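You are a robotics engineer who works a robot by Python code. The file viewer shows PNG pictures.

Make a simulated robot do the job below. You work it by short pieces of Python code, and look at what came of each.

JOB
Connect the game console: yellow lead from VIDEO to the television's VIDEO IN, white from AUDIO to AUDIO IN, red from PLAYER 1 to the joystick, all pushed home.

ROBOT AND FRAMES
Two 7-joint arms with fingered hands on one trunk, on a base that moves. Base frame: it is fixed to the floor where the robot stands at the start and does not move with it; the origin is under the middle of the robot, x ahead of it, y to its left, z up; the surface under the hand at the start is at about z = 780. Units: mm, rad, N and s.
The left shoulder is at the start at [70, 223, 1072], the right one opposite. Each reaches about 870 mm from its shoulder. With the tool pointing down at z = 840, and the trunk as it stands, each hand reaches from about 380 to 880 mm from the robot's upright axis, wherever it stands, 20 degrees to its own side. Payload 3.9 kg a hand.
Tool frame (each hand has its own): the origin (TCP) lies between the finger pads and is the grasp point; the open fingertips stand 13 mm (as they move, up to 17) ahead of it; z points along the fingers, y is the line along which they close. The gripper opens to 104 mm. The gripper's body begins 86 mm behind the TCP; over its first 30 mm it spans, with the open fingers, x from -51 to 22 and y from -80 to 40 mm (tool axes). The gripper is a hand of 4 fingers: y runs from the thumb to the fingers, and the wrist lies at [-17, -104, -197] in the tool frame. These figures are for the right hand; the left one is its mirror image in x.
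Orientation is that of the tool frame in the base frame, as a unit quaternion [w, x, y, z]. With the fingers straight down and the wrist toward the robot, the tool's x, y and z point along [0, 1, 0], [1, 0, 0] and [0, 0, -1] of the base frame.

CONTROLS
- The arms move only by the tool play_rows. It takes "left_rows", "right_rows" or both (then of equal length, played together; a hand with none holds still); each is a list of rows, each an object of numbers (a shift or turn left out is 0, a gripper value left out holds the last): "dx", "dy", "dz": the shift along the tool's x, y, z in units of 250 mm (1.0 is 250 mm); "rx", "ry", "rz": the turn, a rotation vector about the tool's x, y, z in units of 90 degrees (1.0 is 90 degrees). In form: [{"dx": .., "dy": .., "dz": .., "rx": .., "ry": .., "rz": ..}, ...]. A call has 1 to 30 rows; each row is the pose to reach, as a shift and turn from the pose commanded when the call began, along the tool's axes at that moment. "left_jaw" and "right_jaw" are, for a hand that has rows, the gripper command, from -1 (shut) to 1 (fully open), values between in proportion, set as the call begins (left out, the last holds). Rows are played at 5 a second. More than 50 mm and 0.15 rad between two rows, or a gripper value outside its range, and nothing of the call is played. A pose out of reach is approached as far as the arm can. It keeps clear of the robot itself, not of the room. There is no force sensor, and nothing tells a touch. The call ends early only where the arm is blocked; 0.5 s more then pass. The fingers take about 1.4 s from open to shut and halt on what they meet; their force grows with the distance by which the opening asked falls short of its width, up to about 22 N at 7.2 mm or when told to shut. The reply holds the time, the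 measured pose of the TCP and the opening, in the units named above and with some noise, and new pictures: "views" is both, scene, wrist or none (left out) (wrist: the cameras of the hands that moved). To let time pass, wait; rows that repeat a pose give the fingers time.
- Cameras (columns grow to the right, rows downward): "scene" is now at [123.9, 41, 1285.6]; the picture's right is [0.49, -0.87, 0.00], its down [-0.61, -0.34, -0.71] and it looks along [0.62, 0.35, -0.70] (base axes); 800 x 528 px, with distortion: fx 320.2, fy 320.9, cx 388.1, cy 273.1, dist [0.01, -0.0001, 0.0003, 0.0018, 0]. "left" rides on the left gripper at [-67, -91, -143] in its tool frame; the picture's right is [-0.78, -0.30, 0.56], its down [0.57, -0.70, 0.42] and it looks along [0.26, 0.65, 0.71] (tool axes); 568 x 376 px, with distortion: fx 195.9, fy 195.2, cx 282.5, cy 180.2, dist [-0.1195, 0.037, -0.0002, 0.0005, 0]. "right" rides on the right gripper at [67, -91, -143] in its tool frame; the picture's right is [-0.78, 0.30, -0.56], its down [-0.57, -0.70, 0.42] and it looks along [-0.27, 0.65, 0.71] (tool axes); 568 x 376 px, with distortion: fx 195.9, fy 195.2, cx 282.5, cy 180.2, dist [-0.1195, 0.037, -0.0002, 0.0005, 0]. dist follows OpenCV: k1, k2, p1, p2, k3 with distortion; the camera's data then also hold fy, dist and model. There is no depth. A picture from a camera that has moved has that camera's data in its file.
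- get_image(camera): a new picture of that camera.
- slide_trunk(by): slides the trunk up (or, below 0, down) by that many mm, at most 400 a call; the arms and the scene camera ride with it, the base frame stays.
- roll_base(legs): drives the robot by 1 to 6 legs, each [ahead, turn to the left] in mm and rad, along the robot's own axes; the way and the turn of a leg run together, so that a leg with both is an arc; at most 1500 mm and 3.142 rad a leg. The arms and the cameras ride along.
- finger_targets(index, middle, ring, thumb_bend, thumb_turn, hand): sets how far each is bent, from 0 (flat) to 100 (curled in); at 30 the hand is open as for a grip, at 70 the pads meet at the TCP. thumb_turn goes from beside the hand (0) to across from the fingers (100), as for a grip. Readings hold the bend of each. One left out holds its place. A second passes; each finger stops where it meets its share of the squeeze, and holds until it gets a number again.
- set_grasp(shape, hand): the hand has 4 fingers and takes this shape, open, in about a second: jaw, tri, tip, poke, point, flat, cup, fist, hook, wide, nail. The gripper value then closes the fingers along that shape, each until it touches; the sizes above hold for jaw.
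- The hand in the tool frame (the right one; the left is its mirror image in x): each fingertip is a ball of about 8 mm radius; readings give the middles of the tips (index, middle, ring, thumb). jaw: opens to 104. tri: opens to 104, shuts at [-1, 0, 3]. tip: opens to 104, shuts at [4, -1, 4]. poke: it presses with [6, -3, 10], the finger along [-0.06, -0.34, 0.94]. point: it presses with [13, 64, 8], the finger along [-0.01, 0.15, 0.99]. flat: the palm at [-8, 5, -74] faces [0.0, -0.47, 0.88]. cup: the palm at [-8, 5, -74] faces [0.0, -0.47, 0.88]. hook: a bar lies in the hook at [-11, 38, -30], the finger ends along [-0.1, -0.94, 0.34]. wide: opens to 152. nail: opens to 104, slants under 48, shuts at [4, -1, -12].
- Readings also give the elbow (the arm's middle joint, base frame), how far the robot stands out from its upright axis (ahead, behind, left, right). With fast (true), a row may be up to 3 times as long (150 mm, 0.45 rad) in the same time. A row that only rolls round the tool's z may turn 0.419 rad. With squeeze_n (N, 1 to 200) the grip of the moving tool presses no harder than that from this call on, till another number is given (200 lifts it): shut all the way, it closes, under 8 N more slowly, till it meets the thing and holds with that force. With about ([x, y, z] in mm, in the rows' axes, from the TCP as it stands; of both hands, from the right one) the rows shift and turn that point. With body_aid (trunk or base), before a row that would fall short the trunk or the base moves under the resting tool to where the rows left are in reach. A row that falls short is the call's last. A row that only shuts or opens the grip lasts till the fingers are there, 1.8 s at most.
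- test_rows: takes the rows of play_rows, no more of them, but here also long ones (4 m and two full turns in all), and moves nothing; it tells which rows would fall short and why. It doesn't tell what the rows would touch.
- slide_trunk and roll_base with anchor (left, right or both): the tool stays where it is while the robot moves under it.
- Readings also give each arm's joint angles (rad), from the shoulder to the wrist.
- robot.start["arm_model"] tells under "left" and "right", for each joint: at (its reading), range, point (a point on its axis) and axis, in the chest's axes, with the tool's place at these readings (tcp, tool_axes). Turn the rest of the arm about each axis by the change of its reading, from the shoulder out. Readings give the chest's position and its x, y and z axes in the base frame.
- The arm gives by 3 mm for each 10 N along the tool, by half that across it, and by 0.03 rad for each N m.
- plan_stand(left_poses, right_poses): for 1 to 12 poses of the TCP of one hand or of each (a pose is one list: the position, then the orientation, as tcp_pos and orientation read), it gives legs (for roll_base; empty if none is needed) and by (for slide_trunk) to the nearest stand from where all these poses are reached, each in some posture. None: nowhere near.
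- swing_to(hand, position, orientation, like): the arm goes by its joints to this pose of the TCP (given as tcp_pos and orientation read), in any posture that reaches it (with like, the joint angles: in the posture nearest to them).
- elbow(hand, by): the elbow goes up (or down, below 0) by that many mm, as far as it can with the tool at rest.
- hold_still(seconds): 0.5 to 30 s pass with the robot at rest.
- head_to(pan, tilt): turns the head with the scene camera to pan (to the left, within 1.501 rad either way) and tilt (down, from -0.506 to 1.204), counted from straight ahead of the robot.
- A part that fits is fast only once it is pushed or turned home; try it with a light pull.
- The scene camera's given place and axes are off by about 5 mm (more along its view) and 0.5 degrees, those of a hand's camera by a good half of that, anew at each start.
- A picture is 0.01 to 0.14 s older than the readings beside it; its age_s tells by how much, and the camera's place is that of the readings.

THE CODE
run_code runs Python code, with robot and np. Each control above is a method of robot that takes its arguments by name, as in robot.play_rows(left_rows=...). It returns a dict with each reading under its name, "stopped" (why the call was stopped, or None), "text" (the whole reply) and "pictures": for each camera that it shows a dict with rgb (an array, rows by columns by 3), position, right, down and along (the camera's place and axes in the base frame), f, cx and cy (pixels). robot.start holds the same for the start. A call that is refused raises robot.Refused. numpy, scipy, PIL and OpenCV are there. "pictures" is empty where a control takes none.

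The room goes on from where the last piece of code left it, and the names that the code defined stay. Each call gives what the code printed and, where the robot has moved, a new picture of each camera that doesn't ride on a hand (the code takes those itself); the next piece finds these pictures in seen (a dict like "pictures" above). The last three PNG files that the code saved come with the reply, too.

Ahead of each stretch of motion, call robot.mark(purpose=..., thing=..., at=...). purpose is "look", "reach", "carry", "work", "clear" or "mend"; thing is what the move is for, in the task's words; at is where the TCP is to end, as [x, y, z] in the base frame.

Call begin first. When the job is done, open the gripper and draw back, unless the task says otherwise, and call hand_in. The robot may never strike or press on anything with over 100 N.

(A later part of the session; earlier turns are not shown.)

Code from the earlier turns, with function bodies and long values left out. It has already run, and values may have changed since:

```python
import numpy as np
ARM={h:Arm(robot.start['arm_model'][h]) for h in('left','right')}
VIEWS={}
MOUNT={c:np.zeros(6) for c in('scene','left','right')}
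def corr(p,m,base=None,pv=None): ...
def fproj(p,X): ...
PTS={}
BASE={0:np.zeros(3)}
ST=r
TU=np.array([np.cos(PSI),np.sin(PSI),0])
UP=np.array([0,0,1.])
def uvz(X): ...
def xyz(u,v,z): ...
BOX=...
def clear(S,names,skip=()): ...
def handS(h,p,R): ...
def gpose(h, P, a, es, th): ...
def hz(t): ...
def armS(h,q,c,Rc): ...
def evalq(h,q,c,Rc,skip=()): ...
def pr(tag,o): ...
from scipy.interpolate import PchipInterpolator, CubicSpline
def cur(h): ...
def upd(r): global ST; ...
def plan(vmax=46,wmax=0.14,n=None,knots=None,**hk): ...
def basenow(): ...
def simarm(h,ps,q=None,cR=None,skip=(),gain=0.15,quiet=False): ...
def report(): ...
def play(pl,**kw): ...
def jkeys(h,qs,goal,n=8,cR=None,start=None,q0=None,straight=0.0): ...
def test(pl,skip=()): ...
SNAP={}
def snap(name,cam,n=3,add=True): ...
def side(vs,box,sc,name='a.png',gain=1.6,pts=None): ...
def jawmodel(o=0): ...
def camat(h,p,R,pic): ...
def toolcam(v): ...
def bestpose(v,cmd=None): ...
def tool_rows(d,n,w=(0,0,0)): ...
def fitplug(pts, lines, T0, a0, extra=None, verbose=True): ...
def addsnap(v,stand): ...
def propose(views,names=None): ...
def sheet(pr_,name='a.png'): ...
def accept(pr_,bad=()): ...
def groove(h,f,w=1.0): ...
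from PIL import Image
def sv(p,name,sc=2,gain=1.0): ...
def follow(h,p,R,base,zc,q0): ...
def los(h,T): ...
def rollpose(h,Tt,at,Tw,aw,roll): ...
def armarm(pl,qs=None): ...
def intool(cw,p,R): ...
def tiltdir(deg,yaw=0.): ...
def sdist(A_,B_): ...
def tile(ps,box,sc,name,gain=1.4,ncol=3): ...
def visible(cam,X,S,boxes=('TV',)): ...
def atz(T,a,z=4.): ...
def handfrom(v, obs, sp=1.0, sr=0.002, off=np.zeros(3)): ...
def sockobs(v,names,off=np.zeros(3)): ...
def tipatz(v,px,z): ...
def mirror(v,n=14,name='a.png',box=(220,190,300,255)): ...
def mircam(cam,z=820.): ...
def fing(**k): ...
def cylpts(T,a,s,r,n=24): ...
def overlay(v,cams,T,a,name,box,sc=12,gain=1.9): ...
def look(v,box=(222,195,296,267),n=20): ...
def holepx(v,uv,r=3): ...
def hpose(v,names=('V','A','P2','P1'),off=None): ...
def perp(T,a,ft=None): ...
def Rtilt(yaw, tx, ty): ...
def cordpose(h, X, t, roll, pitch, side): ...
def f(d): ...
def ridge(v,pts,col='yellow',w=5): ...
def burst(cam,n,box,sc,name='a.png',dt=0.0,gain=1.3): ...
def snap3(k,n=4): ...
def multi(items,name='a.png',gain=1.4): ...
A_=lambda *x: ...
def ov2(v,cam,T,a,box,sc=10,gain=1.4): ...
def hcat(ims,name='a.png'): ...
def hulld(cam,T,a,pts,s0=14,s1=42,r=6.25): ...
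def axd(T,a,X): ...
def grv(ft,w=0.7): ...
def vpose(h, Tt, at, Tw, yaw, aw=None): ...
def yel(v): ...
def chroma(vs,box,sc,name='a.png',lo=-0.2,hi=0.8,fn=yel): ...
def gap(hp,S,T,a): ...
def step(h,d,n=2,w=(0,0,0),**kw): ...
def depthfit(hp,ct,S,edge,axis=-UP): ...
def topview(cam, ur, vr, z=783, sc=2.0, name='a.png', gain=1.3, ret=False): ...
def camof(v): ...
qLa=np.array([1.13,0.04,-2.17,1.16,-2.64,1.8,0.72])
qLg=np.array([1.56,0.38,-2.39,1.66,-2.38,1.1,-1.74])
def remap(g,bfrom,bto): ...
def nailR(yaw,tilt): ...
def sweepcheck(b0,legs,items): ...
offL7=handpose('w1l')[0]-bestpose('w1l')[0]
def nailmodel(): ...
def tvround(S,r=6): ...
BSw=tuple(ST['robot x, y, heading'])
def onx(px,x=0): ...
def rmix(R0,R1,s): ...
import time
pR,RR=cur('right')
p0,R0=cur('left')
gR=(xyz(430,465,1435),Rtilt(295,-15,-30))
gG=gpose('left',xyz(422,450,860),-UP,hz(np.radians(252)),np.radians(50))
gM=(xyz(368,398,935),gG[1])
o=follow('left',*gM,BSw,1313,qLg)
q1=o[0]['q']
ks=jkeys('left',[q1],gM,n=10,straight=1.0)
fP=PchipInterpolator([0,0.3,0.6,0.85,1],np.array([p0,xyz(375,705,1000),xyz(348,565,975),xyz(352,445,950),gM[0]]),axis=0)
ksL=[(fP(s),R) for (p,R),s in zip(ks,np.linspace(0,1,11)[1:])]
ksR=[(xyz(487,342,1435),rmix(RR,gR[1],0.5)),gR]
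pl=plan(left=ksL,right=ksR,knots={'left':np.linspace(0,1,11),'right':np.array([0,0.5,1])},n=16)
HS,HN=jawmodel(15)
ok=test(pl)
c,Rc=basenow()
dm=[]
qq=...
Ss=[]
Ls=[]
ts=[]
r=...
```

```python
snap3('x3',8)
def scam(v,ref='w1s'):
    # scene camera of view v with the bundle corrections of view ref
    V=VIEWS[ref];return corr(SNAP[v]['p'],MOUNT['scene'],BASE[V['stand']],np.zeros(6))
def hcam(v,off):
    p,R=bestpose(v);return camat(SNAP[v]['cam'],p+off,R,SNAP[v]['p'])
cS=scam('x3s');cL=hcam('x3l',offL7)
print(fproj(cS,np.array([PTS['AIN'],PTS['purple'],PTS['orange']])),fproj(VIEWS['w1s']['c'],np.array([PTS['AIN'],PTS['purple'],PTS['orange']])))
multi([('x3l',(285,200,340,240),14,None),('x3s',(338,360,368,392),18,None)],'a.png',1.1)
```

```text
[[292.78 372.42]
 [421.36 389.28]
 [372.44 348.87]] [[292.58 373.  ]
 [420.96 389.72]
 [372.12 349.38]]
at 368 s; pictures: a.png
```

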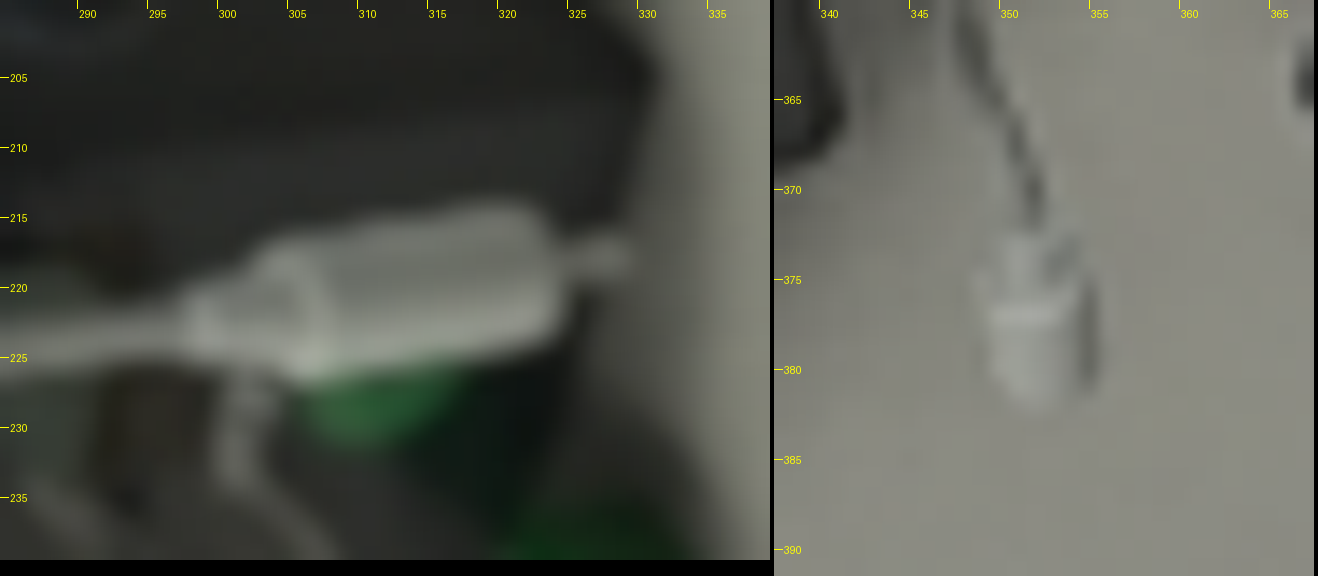

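```python
cS=dict(VIEWS['w1s']['c'])
T_,a_=fitplug([(cL,0,(329.3,217.6),.7),(cL,14,(322,218.9),.6),(cL,42,(305,221.9),.5),(cL,53,(298.2,223),.6),(cS,14,(352.4,380.3),.7),(cS,42,(351.9,374.7),.6)],[(cS,(352.2,378),.4)],xyz(420,450,830),-UP)
print(uvz(T_),uvz(a_))
Image.fromarray(np.hstack([ov2('x3l',cL,T_,a_,(285,200,340,240),14,1.1),np.pad(ov2('x3s',cS,T_,a_,(338,360,368,392),17,1.1),((0,16),(0,0),(0,0)))])).save('a.png')
```

```text
tip [384.84 486.33 836.26] a [ 0.06  0.03 -1.  ] res [ 0.4  0.1 -0.3  0.2  0.2 -0.2 -0.2 -0.   0.1 -0.6 -0.1  0.5 -0. ] sd [1.04 0.94 0.73 1.16 1.88]
[421.11 455.28 836.26] [ 0.06  0.02 -1.  ]
at 368 s; pictures: a.png
```

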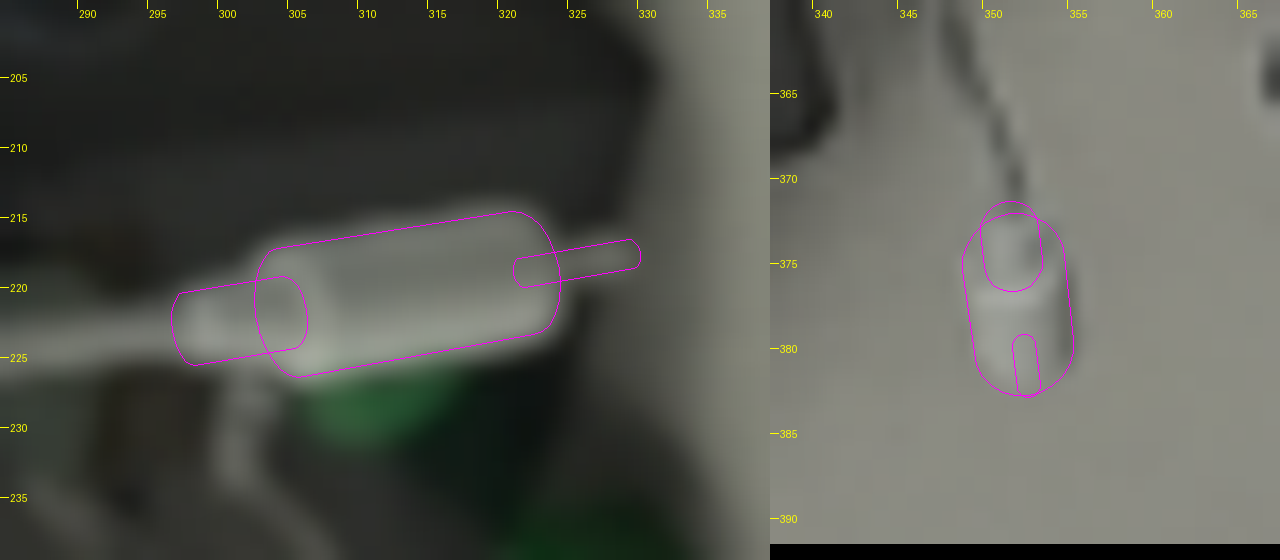

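```python
es=hz(np.radians(252));gG=gpose('left',T_-30*a_-offL7,a_,es,np.radians(50));gG=(gG[0]+gG[1]@np.array([0,-0.5,0]),gG[1])
cord=np.c_[np.vstack([np.linspace(T_,T_-53*a_,12),np.linspace(T_-53*a_,T_-53*a_+[0,0,300],50)]),np.r_[np.full(12,6.3),np.full(50,2)]]
HS,HN=jawmodel(10)
p0,R0=cur('left')
ks=[(gG[0]+50*es+[0,0,34]-6*gG[1][:,1],gG[1]),(gG[0]+22*es+[0,0,12],gG[1]),gG]
pl=plan(left=ks,vmax=20);ok=test(pl)
cl=[round(sdist(handS('left',*x),cord),1) for x in pl['left']];print(cl,ST['left_fingertips'])
if ok and min(cl)>3:
    robot.mark(purpose='reach',thing="white lead, television plug",at=[float(x) for x in gG[0].round()])
    r=play(pl);report()
    snap3('x4',4);cL=hcam('x4l',offL7)
    Image.fromarray(ov2('x4l',cL,T_,a_,(255,185,335,265),11,1.3)).save('a.png');multi([('x4s',(320,345,390,405),12,None)],'b.png',1.2)
```

```text
left 7 rows hand (30.9, 'TV', 'ring', 6) arm (152.2, 'TV', 'fore', 6) marg (0.28, 6, 0) self 52.9 q [ 1.51 -0.   -1.99  1.49 -2.4   1.6  -1.61] elbow [ 304.  620. 1271.]
['every row is in reach']
[34.4, 27.9, 22.4, 13.7, 7.8, 9.6, 9.4] [[-8.9, 23.4, 4.1], [10.9, 23.8, 3.7], [31.6, 23.6, 1.3], [-0.2, -24.1, 3.1]]
left err [-0.41 -0.07 -0.49] mrad [ 2.25 -0.21  0.22]
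["left joints allow a turn about the tool's z of: [1.047, -0.698]"]
left [381.4 483.2 867.5] w 31.6 q [ 1.44  0.03 -1.93  1.5  -2.5   1.65 -1.67] elbow [304.0, 638.1, 1256.2] arm (148.9, 'TV', 'fore') hand (31.3, 'TV', 'ring')
right [ 394.6  498.9 1434.2] w 2.5 q [ 2.16  1.09 -1.29  1.61 -1.14  1.82 -0.84] elbow [267.6, 142.9, 1522.0] arm (454.8, 'wall', 'fore') hand (394.6, 'handle', 'index')
t 369.4 chest [-37.2, 466.3, 1313.3] [-36.4, 464.2, 0.104]
at 369 s; pictures: scene, a.png, b.png
```

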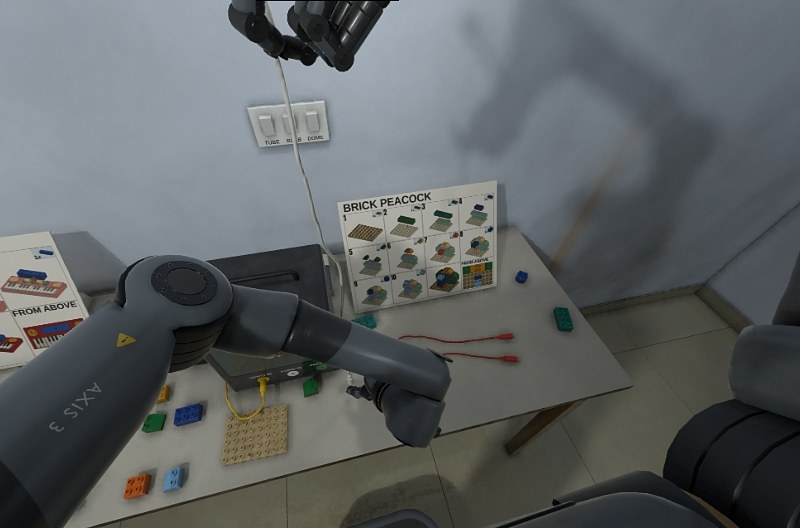

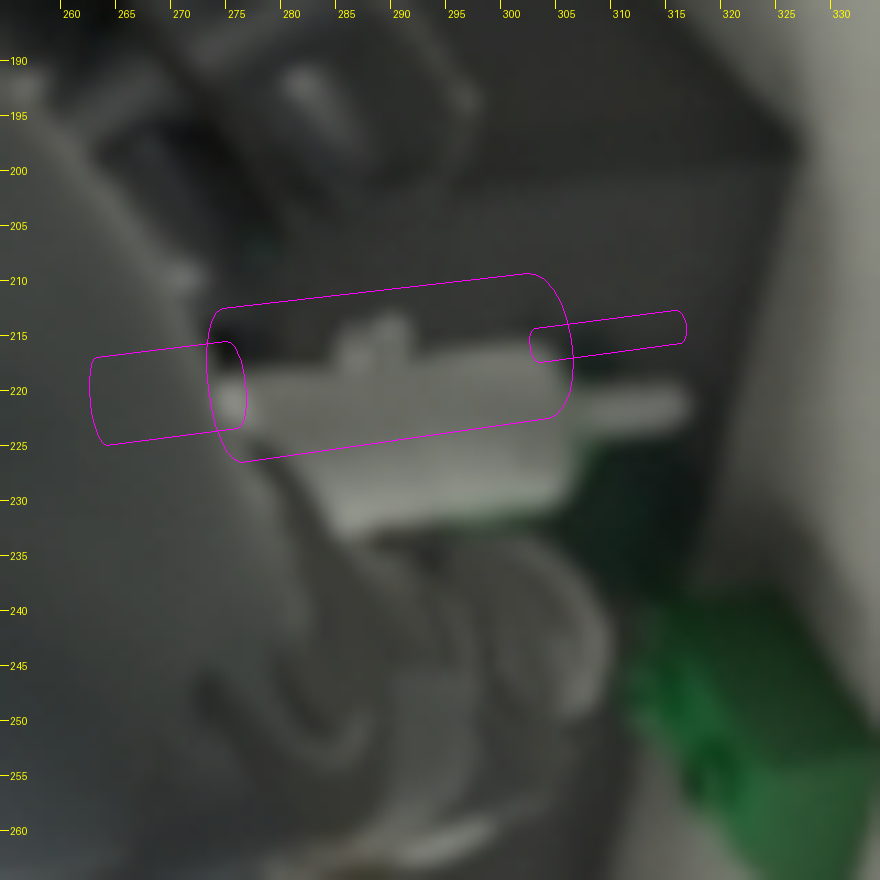

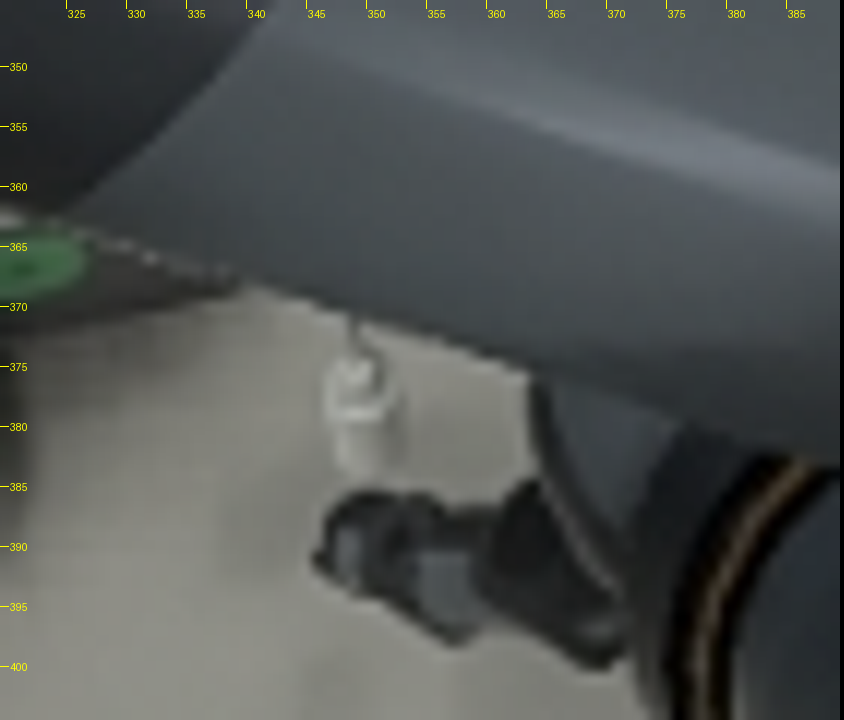

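```python
Ls=[];Ss=[]
for i in range(4):
    Ls.append(robot.get_image(camera='left')['pictures']['left']);Ss.append(robot.get_image(camera='scene')['pictures']['scene']);time.sleep(0.2)
tile(Ls,(270,195,330,250),6,'a.png',1.2,4);tile(Ss,(335,365,365,395),12,'b.png',1.2,4)
```

```text
at 369 s; pictures: a.png, b.png
```

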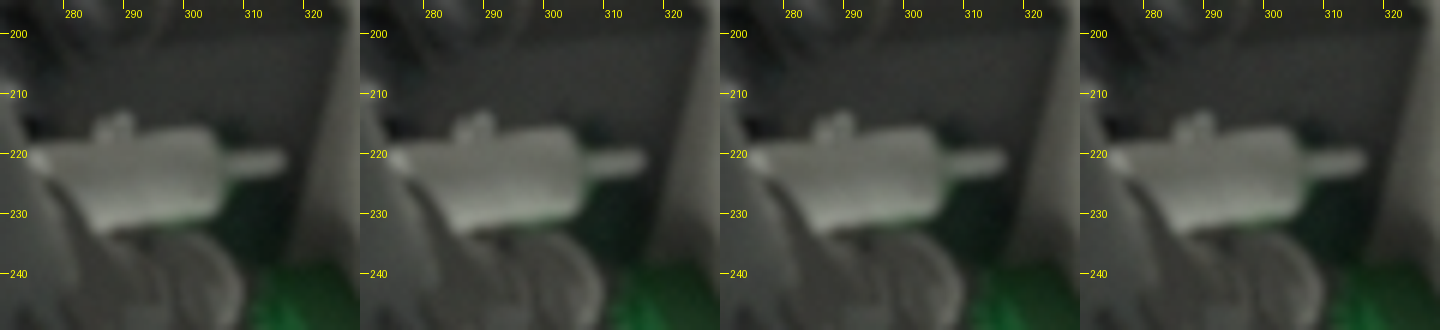

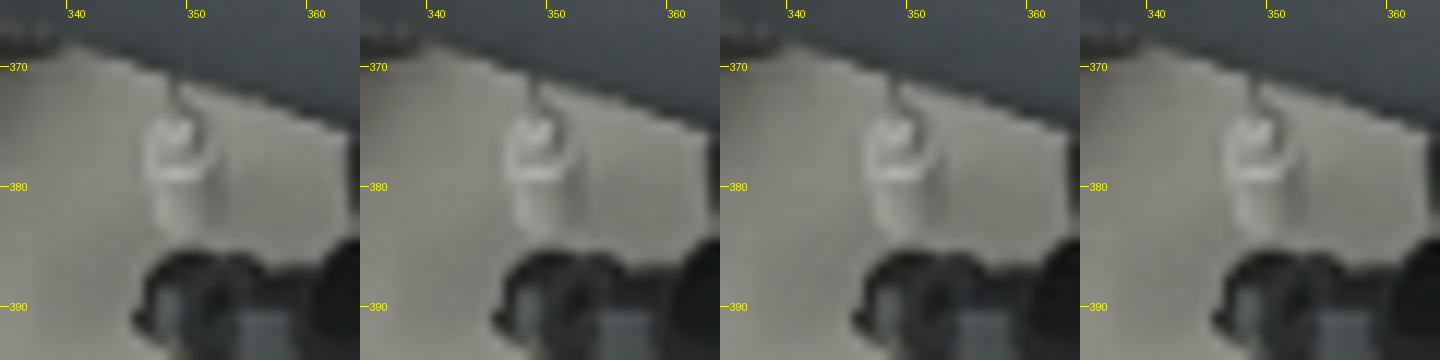

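```python
Ls=[];Ss=[]
for i in range(4):
    r=upd(robot.hold_still(seconds=0.5));print(r['time'],r['left_tcp_pos'],r['right_tcp_pos'])
    snap('x5l%d'%i,'left',2,add=False);snap('x5s%d'%i,'scene',3,add=False);Ls.append(SNAP['x5l%d'%i]['p']);Ss.append(SNAP['x5s%d'%i]['p'])
tile(Ls,(270,195,330,250),6,'a.png',1.2,4);tile(Ss,(335,365,365,395),12,'b.png',1.2,4)
```

```text
369.9 [381.3, 482.9, 867.6] [394.6, 498.9, 1434.2]
370.4 [381.3, 482.8, 867.7] [394.6, 499.0, 1434.2]
370.9 [381.3, 482.8, 867.7] [394.6, 499.0, 1434.2]
371.4 [381.3, 482.8, 867.7] [394.6, 499.0, 1434.2]
at 371 s; pictures: scene, a.png, b.png
```

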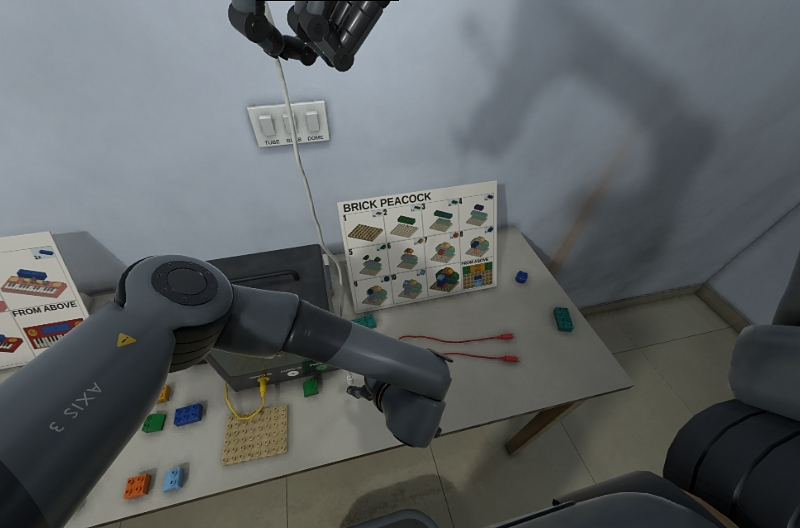

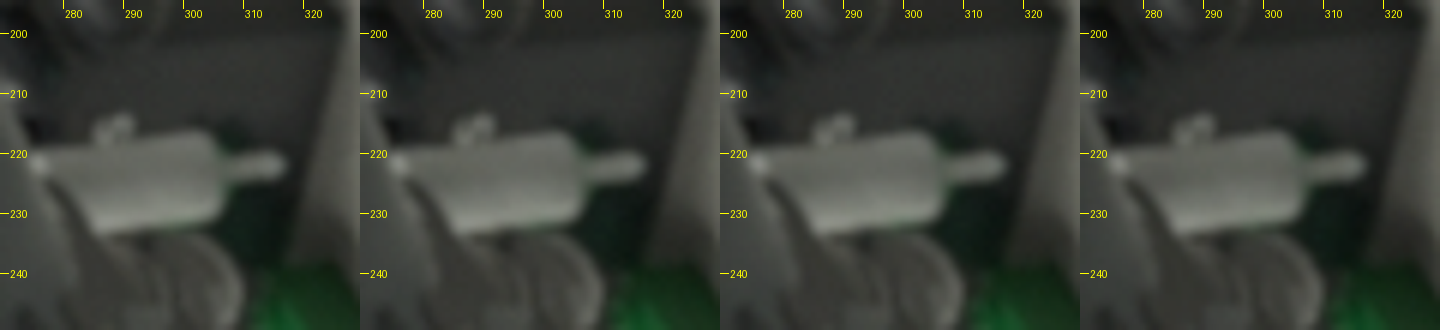

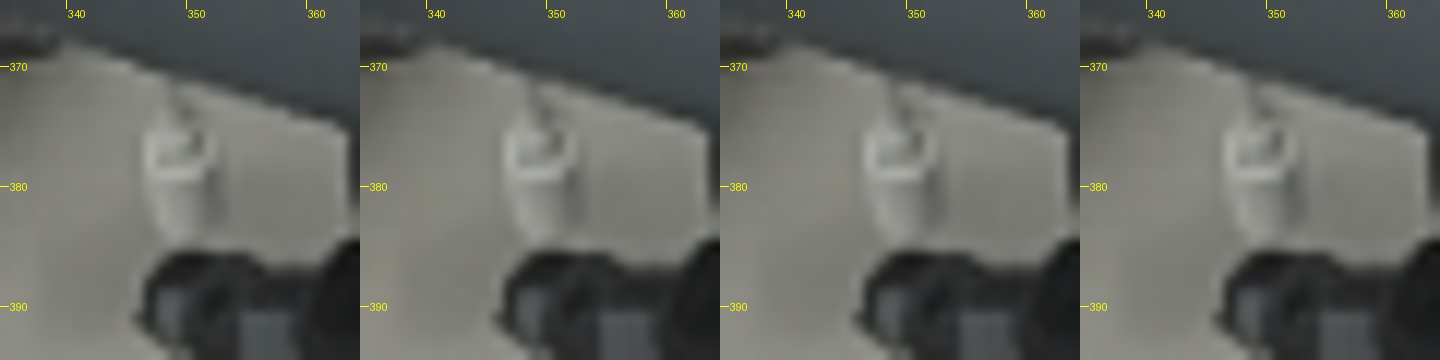

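```python
snap3('x6',8)
for v in ['x6s','x6l','x3s','x3l']: addsnap(v,7)
pp_=propose(['x6s','x6l','x3s','x3l']);sheet(pp_,'c.png')
for v,n,u,w,sg,rp in pp_: print(v,n,(np.array([u,w])-fproj(scam(v) if v[-1]=='s' else hcam(v,offL7),PTS[n])).round(1),end='; ')
multi([('x6l',(270,200,330,245),14,None),('x6s',(338,362,368,394),18,None)],'a.png',1.1)
```

```text
x6s A [-0.9 -1.2]; x6s AIN [-0.4  0.3]; x6s bbr [-0.6  0.3]; x6s gbr [-0.4  0.4]; x6s obr [-0.6  0.6]; x6s teal1 [ 2.7 -1.3]; x6l AIN [-1.2  3.9]; x6l ybr [-0.3  0.1]; x6l bbr [0.9 0.8]; x6l gbr [-0.5  2.6]; x6l orange [0.6 1.8]; x6l teal1 [1.5 0.2]; x3s AIN [-0.4  0.4]; x3s bbr [-0.6  0.4]; x3s gbr [-0.6  0.2]; x3s obr [-0.6  0.6]; x3l ybr [-0.1  0.1]; x3l bbr [0.7 0.6]; x3l gbr [-0.2  1.2]; x3l orange [0.3 0.8]; x3l teal1 [ 1.  -0.1]; x3l purple [2.5 0. ];
at 371 s; pictures: c.png, a.png
```

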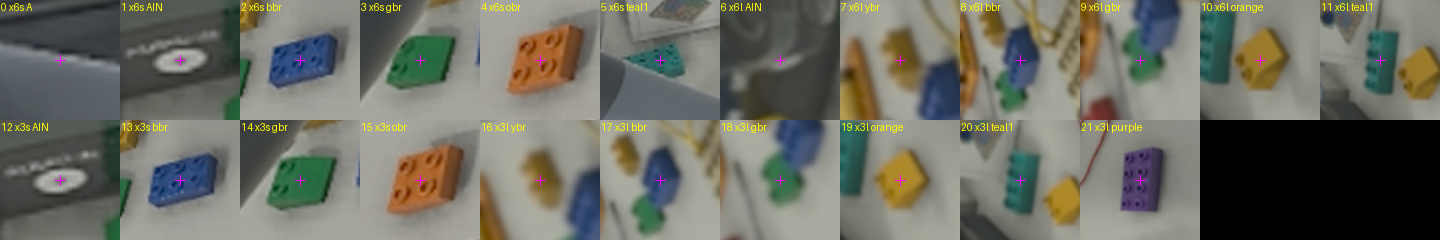

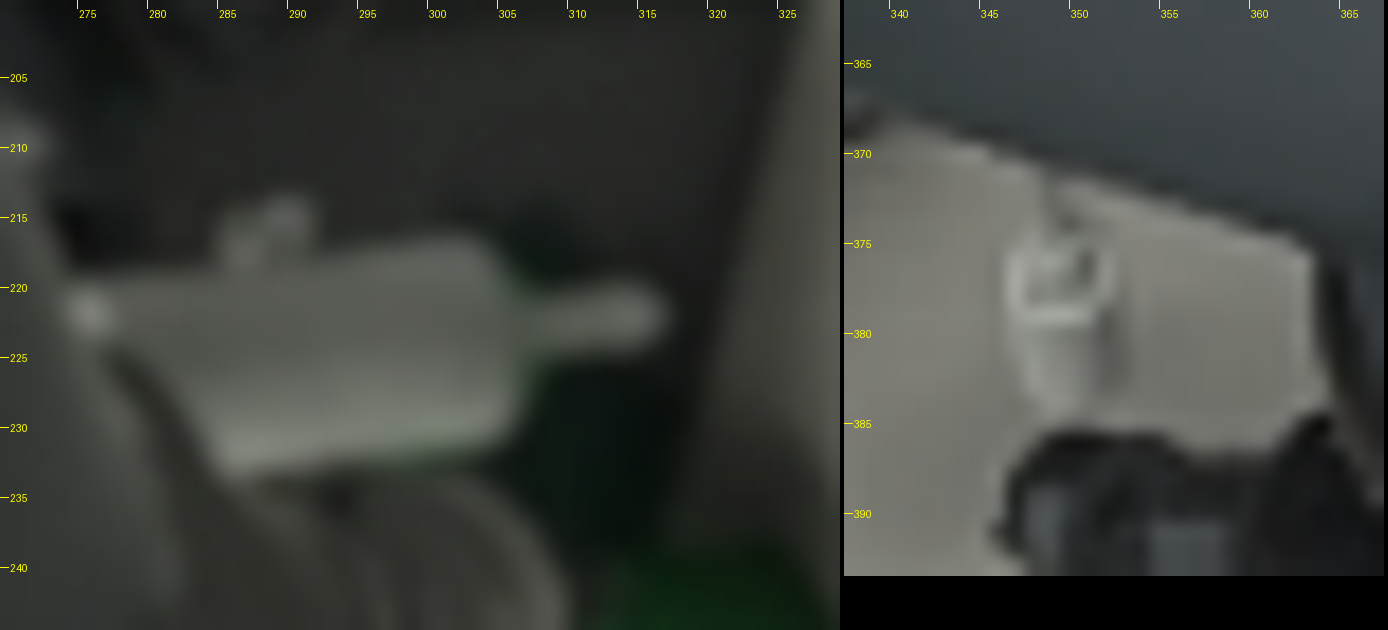

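```python
accept(pp_,bad=(0,5,6,7,8,9,16,17,18,21))
cS=scam('x6s');cL=hcam('x6l',offL7);o_=np.array([-0.5,0.4])
T2,a2=fitplug([(cL,0,(316.2,222.0),.6),(cL,14,(304,223.4),.6),(cS,14,np.array((350.0,382.3))-o_,.7),(cS,42,np.array((349.3,376.7))-o_,.5)],[(cL,(286,225.7),.4),(cL,(300,224.0),.4),(cS,np.array((349.7,380))-o_,.4)],T_,a_)
print(uvz(T2),uvz(a2));bp=bestpose('x6l');hp=(bp[0]+offL7,bp[1])
print('grip point in tool',hp[1].T@(T2-30*a2-hp[0]),hp[1].T@a2,ST['left_fingertips'])
ft=np.array(ST['left_fingertips'])@hp[1].T+hp[0]
Image.fromarray(ov2('x6l',cL,T2,a2,(270,200,330,245),14,1.1)).save('a.png');multi([('x6s',(338,362,372,402),18,fproj(cS,ft)+o_)],'b.png',1.3)
```

```text
tip [380.06 491.87 836.7 ] a [ 0.03  0.03 -1.  ] res [ 0.5 -0.  -0.6  0.3 -0.1 -0.1 -0.1  0.6 -0.3 -0.1  0.2] sd [1.29 1.36 0.83 1.17 2.83]
[416.77 461.17 836.7 ] [ 0.03  0.03 -1.  ]
grip point in tool [ 3.87 -3.03  4.79] [-0.65 -0.03  0.76] [[-8.9, 23.4, 4.1], [10.9, 23.8, 3.7], [31.6, 23.6, 1.3], [-0.2, -24.1, 3.1]]
at 371 s; pictures: a.png, b.png
```

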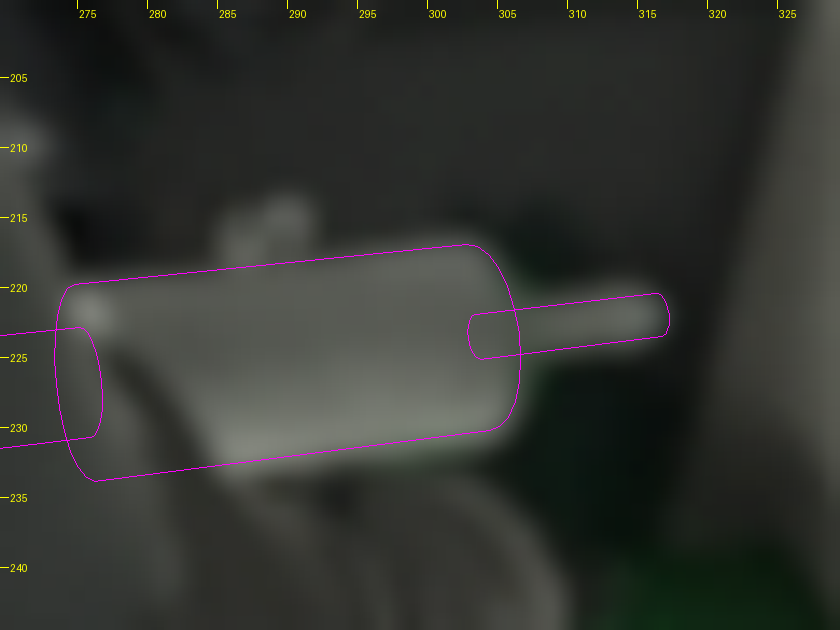

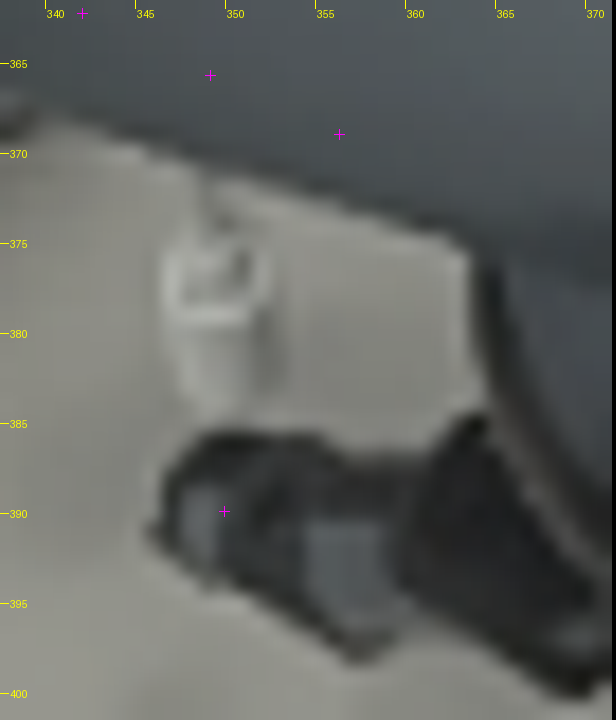

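```python
d=hp[1].T@(T2-30*a2-hp[0])-np.array([1.2,1.2,2.2]);print(d)
robot.mark(purpose='reach',thing="white lead, television plug",at=[float(x) for x in (bp[0]+bp[1]@d).round()])
r=upd(robot.play_rows(left_rows=tool_rows(d,2)));print(r['stopped'],bp[1].T@(cur('left')[0]-bp[0]))
snap('x7l','left',2,add=False)
r=upd(robot.play_rows(left_rows=[{}],left_jaw=-1,squeeze_n=7));print(r['stopped'],ST['left_width'],ST['left_fingertips'],ST['left_bend'])
snap3('x8',6);side(['x7l','x8l'],(260,190,330,255),10,'a.png',1.4);multi([('x8s',(330,362,372,402),18,None)],'b.png',1.3)
```

```text
[ 2.67 -4.23  2.59]
None [ 3.5  -3.16  3.77]
None 7.0 [[-7.9, 9.7, 3.5], [11.3, 7.5, 4.0], [29.9, 4.1, 0.0], [-0.4, -12.5, 1.6]] [68.0, 69.0, 71.0, 66.0, 100.0]
at 374 s; pictures: scene, a.png, b.png
```

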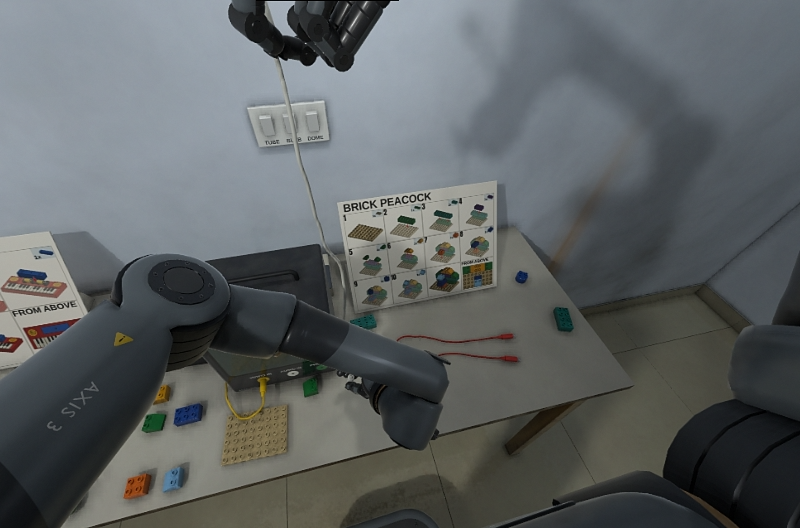

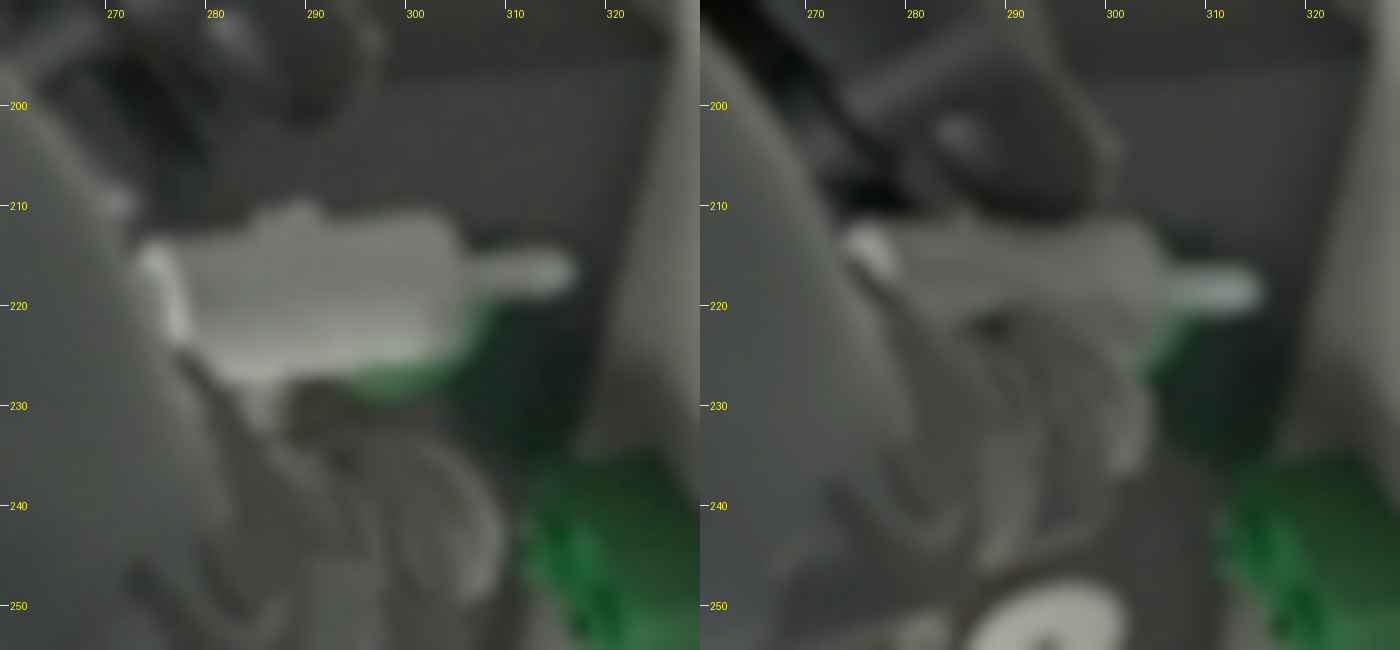

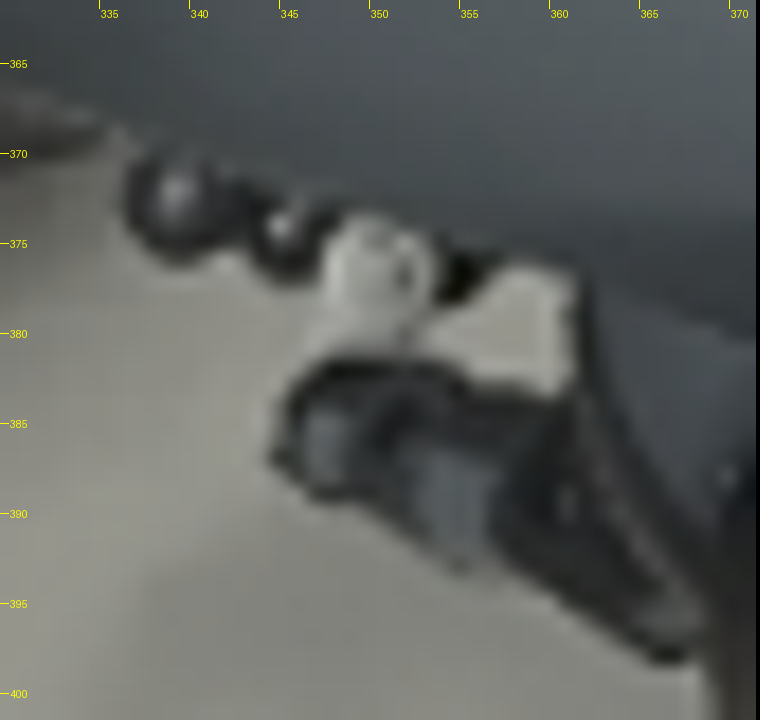

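```python
bp=bestpose('x8l');hp=(bp[0]+offL7,bp[1]);tc=toolcam('x8l');cSt=intool(scam('x8s'),*hp);ft=np.array(ST['left_fingertips']);ex=groove('left',ft)
TA,aA=fitplug([(tc,0,(314.7,218.5),.5),(tc,14,(303.2,218.3),.6),(cSt,42,np.array((350.4,376.5))-o_,.5)],[(tc,(310,218.4),.3),(tc,(278,218.2),.8),(cSt,np.array((349.6,380.3))-o_,.7)],np.array([-15,-2,27.]),np.array([-.55,-.05,.8]),lambda T,a:list(ex(T,a))[:3])
print('th',np.degrees(np.arctan2(aA[2],-aA[0])))
Image.fromarray(ov2('x8l',tc,TA,aA,(260,195,330,245),12,1.4)).save('a.png')
HS,HN=jawmodel(0);AIN=PTS['AIN'].copy()
for tl,rl in ((0,0),(2,0),(2,4),(3,6),(3,10)):
    p_,R_=rollpose('left',TA,aA,AIN-offL7,tiltdir(tl),np.radians(rl));print(tl,rl,clear(handS('left',p_+offL7,R_),HN),clear(handS('left',p_+offL7+14*TU,R_),HN),end='');pr('',follow('left',p_,R_,BSw,1313,qLa)[:1])
```

```text
tip [-16.13  -0.67  26.  ] a [-0.54 -0.05  0.84] res [ 0.6 -0.1 -0.9  0.3  0.   0.8  0.2  0.3 -0.1 -1.2  0.3  0.9] sd [0.79 1.08 1.85 1.54 2.7 ]
th 57.32658703995591
0 0 (1.2, 'plate', 'ring') (1.9, 'TV', 'index') (82.4, 'table', 'fore') 94.9 0.33 3 [ 1.27  0.06 -2.24  1.34 -2.37  1.68  0.86] [ 292.  660. 1206.]
2 0 (2.9, 'plate', 'ring') (1.8, 'TV', 'index') (89.2, 'table', 'fore') 97.5 0.33 3 [ 1.29  0.07 -2.23  1.36 -2.35  1.66  0.84] [ 295.  662. 1211.]
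2 4 (3.7, 'plate', 'ring') (1.7, 'TV', 'index') (81.0, 'table', 'fore') 93.0 0.3 6 [ 1.27  0.04 -2.24  1.31 -2.34  1.71  0.79] [ 291.  655. 1204.]
3 6 (4.9, 'plate', 'ring') (1.6, 'TV', 'index') (80.2, 'table', 'fore') 92.0 0.29 6 [ 1.27  0.03 -2.24  1.29 -2.33  1.72  0.75] [ 290.  653. 1203.]
3 10 (5.9, 'plate', 'ring') (1.6, 'TV', 'index') (71.4, 'table', 'fore') 86.1 0.27 3 [ 1.28 -0.03 -2.3   1.23 -2.27  1.73  0.72] [ 286.  636. 1201.]
at 374 s; pictures: a.png
```

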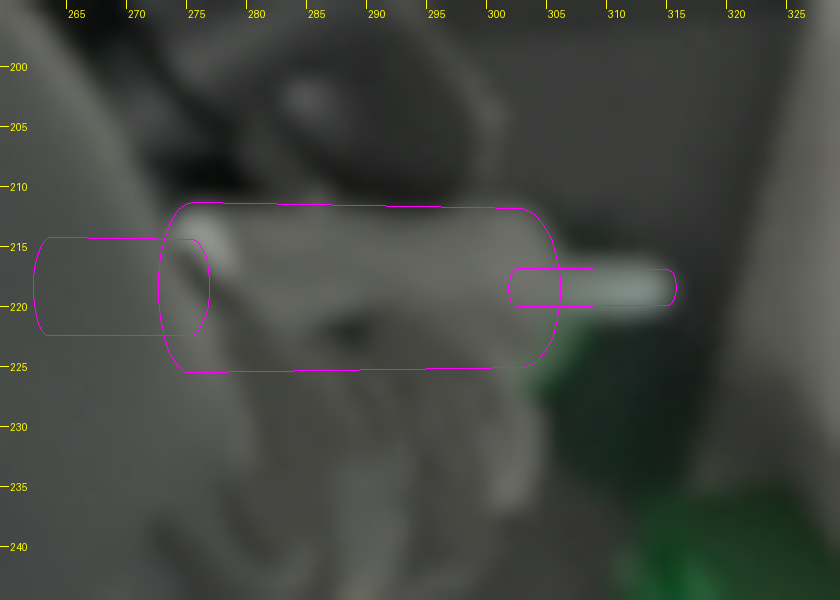

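```python
c,Rc=basenow();HS,HN=jawmodel(0)
pI,RI=rollpose('left',TA,aA,AIN-offL7,tiltdir(2),np.radians(5));oI=follow('left',pI,RI,BSw,1313,qLa);qI=oI[0]['q']
SL=np.vstack([armS('left',qI,c,Rc)[0][3:],handS('left',pI,RI)]);SLall=np.vstack([armS('left',qI,c,Rc)[0],handS('left',pI,RI)])
tipw=AIN-6*TU
print('scene',visible(scam('x8s'),tipw,SLall))
HS,HN=nailmodel();qRn=np.array(ST['right_joint angles']);res=[]
for yw in (240,262,285):
 for tx,ty in ((0,-10),(-15,-25),(-15,-5),(10,-25),(-30,-20)):
  for u_ in (400,430,460):
    for v_ in (700,750,800):
      for z_ in (1060,1120,1180):
        g=(xyz(u_,v_,z_),Rtilt(yw,tx,ty));cam=camat('right',*g,SNAP['x8r']['p']);vis=visible(cam,tipw,SL);px=fproj(cam,tipw)
        if vis[0]<2 or vis[1]<2 or not((px[0]<235 or px[1]<125) and 20<px[0] and 20<px[1]<350): continue
        A=ARM['right'];q,ok=A.ik(Rc.T@(g[0]-c),Rc.T@g[1],qRn,40)
        if not ok: continue
        e=evalq('right',q,c,Rc);S=np.vstack([armS('right',q,c,Rc)[0][3:],handS('right',*g)])
        res.append((yw,tx,ty,u_,v_,z_,e['marg'],e['self'],clear(handS('right',*g),HN)[0],round(sdist(S,SLall)),vis,px.round().tolist(),round(np.linalg.norm(cam['position']-tipw))))
print(len(res))
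for x in sorted([x for x in res if x[6]>0.12 and x[9]>25 and x[8]>25],key=lambda x:x[-1])[:30]: print(x)
```

```text
scene (34, -12)
20
at 374 s; pictures: none, as the robot has not moved
```

```python
for x in res: print(x)
print(qRn,ARM['right'].rng.round(2).tolist())
```

```text
(240, -15, -25, 400, 700, 1060, 0.29, 74.6, 90.0, -9, (9, 24), [226.0, 168.0], 442)
(240, -15, -25, 400, 700, 1120, 0.36, 71.3, 129.6, -27, (9, 28), [229.0, 175.0], 499)
(240, -15, -25, 400, 700, 1180, 0.36, 64.9, 179.1, -31, (9, 32), [231.0, 180.0], 558)
(240, -15, -25, 400, 750, 1060, 0.07, 48.0, 90.0, -18, (9, 24), [227.0, 147.0], 458)
(240, -15, -25, 400, 750, 1120, 0.14, 47.6, 129.7, 12, (9, 28), [229.0, 156.0], 514)
(240, -15, -25, 400, 750, 1180, 0.19, 42.7, 179.1, 7, (9, 32), [231.0, 163.0], 571)
(262, 0, -10, 400, 700, 1060, 0.16, 64.7, 82.1, 1, (5, 25), [209.0, 167.0], 434)
(262, 0, -10, 400, 700, 1120, 0.18, 64.2, 125.9, -25, (5, 29), [205.0, 176.0], 490)
(262, 0, -10, 400, 700, 1180, 0.09, 59.3, 178.8, -22, (5, 32), [201.0, 183.0], 547)
(262, -15, -5, 400, 700, 1060, 0.04, 45.1, 86.8, -28, (8, 23), [226.0, 196.0], 449)
(262, -15, -5, 400, 700, 1120, 0.13, 45.7, 130.7, -20, (8, 27), [224.0, 206.0], 504)
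(262, -15, -5, 400, 700, 1180, 0.07, 41.4, 183.4, -22, (8, 31), [223.0, 214.0], 560)
(262, -15, -5, 430, 700, 1180, 0.05, 41.1, 173.4, -5, (6, 32), [233.0, 218.0], 558)
(285, 0, -10, 400, 700, 1060, 0.22, 69.2, 70.1, -1, (7, 23), [235.0, 171.0], 446)
(285, 0, -10, 400, 700, 1120, 0.26, 67.4, 117.6, -25, (7, 27), [227.0, 179.0], 500)
(285, 0, -10, 400, 700, 1180, 0.17, 61.9, 172.6, -19, (7, 31), [222.0, 185.0], 556)
(285, 0, -10, 400, 750, 1180, 0.06, 29.4, 172.6, 19, (7, 31), [234.0, 175.0], 575)
(285, 0, -10, 430, 700, 1180, 0.16, 62.1, 165.0, 8, (5, 32), [229.0, 194.0], 555)
(285, 10, -25, 400, 700, 1120, 0.38, 91.1, 105.8, -14, (2, 29), [234.0, 138.0], 486)
(285, 10, -25, 400, 700, 1180, 0.29, 85.7, 160.1, -16, (2, 33), [228.0, 142.0], 543)
[ 2.16  1.09 -1.29  1.61 -1.14  1.82 -0.84] [[-1.15, 2.97], [-0.4, 2.57], [-2.57, 2.57], [0.03, 2.51], [-2.86, 2.86], [-2.01, 2.01], [-3.0, 3.0]]
at 374 s; pictures: none, as the robot has not moved
```

```python
BOX['gslope']=((434,538,700),(466,569,804));BOX['yplug']=((425,643,811),(481,657,826))
HS,HN=jawmodel(0)
LOS=RI@los('left',TA);print(uvz(LOS),clear(handS('left',pI+offL7,RI),HN,('plate',)),clear(handS('left',pI+offL7+14*TU,RI),HN,('plate','TV')))
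g1=(pI-26*LOS-4*TU,RI);q1=follow('left',*g1,BSw,1313,qLa)[0]['q'];p0,R0=cur('left');pR,RR=cur('right')
ks=jkeys('left',[q1],g1,n=10,straight=1.0)
fP=PchipInterpolator([0,0.35,0.7,1],np.array([p0,xyz(412,492,880),xyz(415,535,872),g1[0]]),axis=0)
ksL=[(fP(s),R) for (p,R),s in zip(ks,np.linspace(0,1,11)[1:])]
gR=(xyz(505,665,1215),Rtilt(288,-8,-24))
ksR=[(xyz(462,540,1340),rmix(RR,gR[1],0.3)),(xyz(492,620,1255),rmix(RR,gR[1],0.7)),gR]
pl=plan(left=ksL,right=ksR,knots={'left':np.linspace(0,1,11),'right':np.array([0,0.25,0.6,1])})
ok=test(pl);armarm(pl)
for i in range(0,len(pl['left']),2):
    x=pl['left'][i];print(i,uvz(x[0]).round(),uvz(pl['right'][i][0]).round(),round(np.linalg.norm(x[0]-pl['right'][i][0])),clear(handS('left',*x),HN),clear(np.r_[x[0]+x[1]@TA,2][None],['pin']),uvz(x[1]@aA).round(2),uvz(x[1][:,0]).round(2))
```

```text
[ 0.53  0.54 -0.65] (3.6, 'gslope', 'thumb') (3.6, 'gslope', 'thumb')
left 21 rows hand (15.9, 'gslope', 'ring', 20) arm (96.7, 'table', 'fore', 20) marg (0.03, 6, 11) self 96.1 q [ 1.03  0.22 -1.89  1.45 -2.77  1.97  0.55] elbow [ 266.  718. 1159.]
right 21 rows hand (163.9, 'handle', 'index', 20) arm (356.1, 'handle', 'fore', 20) marg (0.2, 6, 0) self 92.0 q [ 2.02  0.25 -1.55  1.02 -1.29  1.61 -0.69] elbow [ 322.  367. 1449.]
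['every row is in reach']
arm-arm (84, 13)
0 [415. 459. 868.] [ 434.  472. 1428.] 560 (32.1, 'TV', 'ring') (56.1, 'table', 'pin') [ 0.05  0.14 -0.99] [0.17 0.73 0.66]
2 [414. 465. 872.] [ 443.  493. 1399.] 528 (30.0, 'TV', 'ring') (60.0, 'table', 'pin') [ 0.09  0.05 -0.99] [0.05 0.81 0.59]
4 [412. 476. 877.] [ 457.  526. 1356.] 484 (30.2, 'TV', 'mid') (59.0, 'TV', 'pin') [ 0.19 -0.08 -0.98] [-0.15  0.88  0.45]
6 [412. 489. 880.] [ 469.  558. 1320.] 449 (28.7, 'TV', 'index') (55.5, 'TV', 'pin') [ 0.32 -0.19 -0.93] [-0.35  0.89  0.27]
8 [413. 502. 879.] [ 480.  587. 1288.] 423 (32.0, 'TV', 'index') (50.1, 'TV', 'pin') [ 0.48 -0.26 -0.84] [-0.53  0.84  0.07]
10 [414. 517. 877.] [ 490.  613. 1262.] 404 (37.8, 'TV', 'index') (44.3, 'TV', 'pin') [ 0.64 -0.29 -0.71] [-0.67  0.73 -0.14]
12 [415. 532. 873.] [ 495.  631. 1245.] 393 (44.7, 'TV', 'index') (38.8, 'TV', 'pin') [ 0.79 -0.26 -0.56] [-0.74  0.57 -0.35]
14 [418. 546. 865.] [ 500.  647. 1230.] 387 (43.6, 'TV', 'index') (32.2, 'TV', 'pin') [ 0.9  -0.2  -0.38] [-0.74  0.39 -0.55]
16 [425. 558. 852.] [ 504.  658. 1220.] 389 (33.7, 'gslope', 'ring') (23.4, 'TV', 'pin') [ 0.97 -0.11 -0.2 ] [-0.68  0.21 -0.7 ]
18 [430. 566. 841.] [ 505.  663. 1216.] 394 (21.0, 'gslope', 'ring') (17.4, 'TV', 'pin') [ 1.   -0.03 -0.09] [-0.61  0.09 -0.79]
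20 [433. 569. 836.] [ 505.  665. 1215.] 397 (15.9, 'gslope', 'ring') (14.6, 'TV', 'pin') [ 1.    0.   -0.03] [-0.57  0.04 -0.82]
at 374 s; pictures: scene
```

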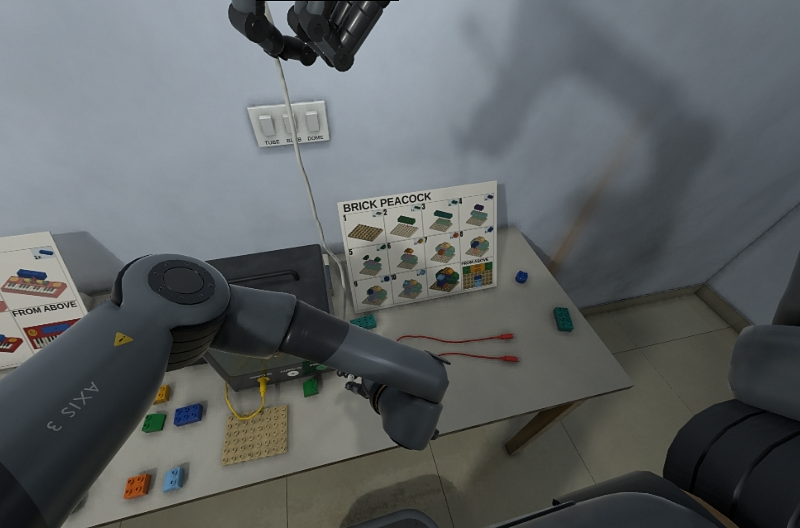

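```python
qq=np.array(ST['left_joint angles'])
for i,x in enumerate(pl['left']):
    qq=simarm('left',[x],qq,quiet=True)
    if i%4==3: print(i,qq.round(2),end='');pr('',follow('left',*x,BSw,1313,qq)[:1])
print(ARM['left'].rng.round(2).tolist())
```

```text
3 [ 1.4   0.12 -1.89  1.59 -2.52  1.74 -1.37] (155.5, 'TV', 'fore') 101.5 0.41 2 [ 1.59  0.   -2.05  1.55 -2.28  1.6  -1.22] [ 309.  615. 1294.]
7 [ 1.29  0.23 -1.83  1.68 -2.61  1.88 -0.88] (157.4, 'TV', 'fore') 98.6 0.38 6 [ 1.63  0.02 -2.11  1.61 -2.19  1.63 -0.62] [ 311.  618. 1304.]
11 [ 1.19  0.29 -1.83  1.7  -2.69  1.98 -0.35] (156.9, 'TV', 'fore') 96.4 0.35 3 [ 1.64 -0.02 -2.22  1.61 -2.09  1.63  0.01] [ 308.  608. 1301.]
15 [ 1.15  0.24 -1.92  1.59 -2.65  1.98  0.26] (139.2, 'table', 'fore') 97.1 0.29 3 [ 1.51 -0.04 -2.28  1.5  -2.12  1.68  0.56] [ 303.  616. 1262.]
19 [ 1.04  0.23 -1.9   1.46 -2.76  1.97  0.53] (100.1, 'table', 'fore') 91.7 0.27 6 [ 1.35 -0.02 -2.27  1.37 -2.23  1.73  0.81] [ 294.  632. 1221.]
[[-1.15, 2.97], [-0.4, 2.57], [-2.57, 2.57], [0.03, 2.51], [-2.86, 2.86], [-2.01, 2.01], [-3.0, 3.0]]
at 374 s; pictures: none, as the robot has not moved
```

```python
robot.mark(purpose='carry',thing="white lead to the television's AUDIO IN",at=[float(x) for x in g1[0].round()])
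r=upd(robot.play_rows(left_rows=[{}],left_jaw=-1,squeeze_n=13));print(ST['left_fingertips'])
snap('y0l','left',3,add=False)
ft=np.array(ST['left_fingertips'])
if ft[0,1]-ft[3,1]>20:
    r=play(pl);report();print(ST['left_fingertips'],ST['right_fingertips'])
    snap3('y1',6)
    sv(SNAP['y1l']['p'],'b.png',2,1.3);side(['x8l','y0l','y1l'],(270,195,335,245),8,'a.png',1.4)
```

```text
[[-7.9, 9.7, 3.5], [11.3, 7.5, 4.0], [30.7, 2.7, -0.1], [-0.3, -11.7, 1.9]]
left err [-0.6   0.53  1.05] mrad [ 5.9   1.94 -3.62]
right err [ 0.85 -1.08 -1.5 ] mrad [-6.43 -2.2   0.03]
["left joints allow a turn about the tool's z of: [1.047, -5.236]", "right joints allow a turn about the tool's z of: [5.061, -2.094]"]
left [387.2 601.1 837.4] w 4.6 q [ 1.17  0.13 -2.06  1.4  -2.53  1.89  0.68] elbow [283.0, 684.9, 1186.2] arm (99.1, 'table', 'fore') hand (17.2, 'gslope', 'ring')
right [ 453.2  700.8 1213.5] w 0.0 q [ 2.02  0.26 -1.55  1.02 -1.31  1.62 -0.69] elbow [320.9, 363.5, 1447.3] arm (355.9, 'handle', 'fore') hand (162.2, 'handle', 'index')
t 379.6 chest [-37.9, 466.7, 1314.8] [-36.4, 464.2, 0.104]
[[-7.9, 9.7, 3.5], [11.3, 7.5, 4.0], [30.7, 2.7, -0.1], [1.4, -12.3, 1.6]] [[6.6, 2.7, -12.6], [-10.9, -1.1, -57.0], [-29.7, -4.4, -64.1], [0.2, -6.6, -14.0]]
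at 380 s; pictures: scene, b.png, a.png
```

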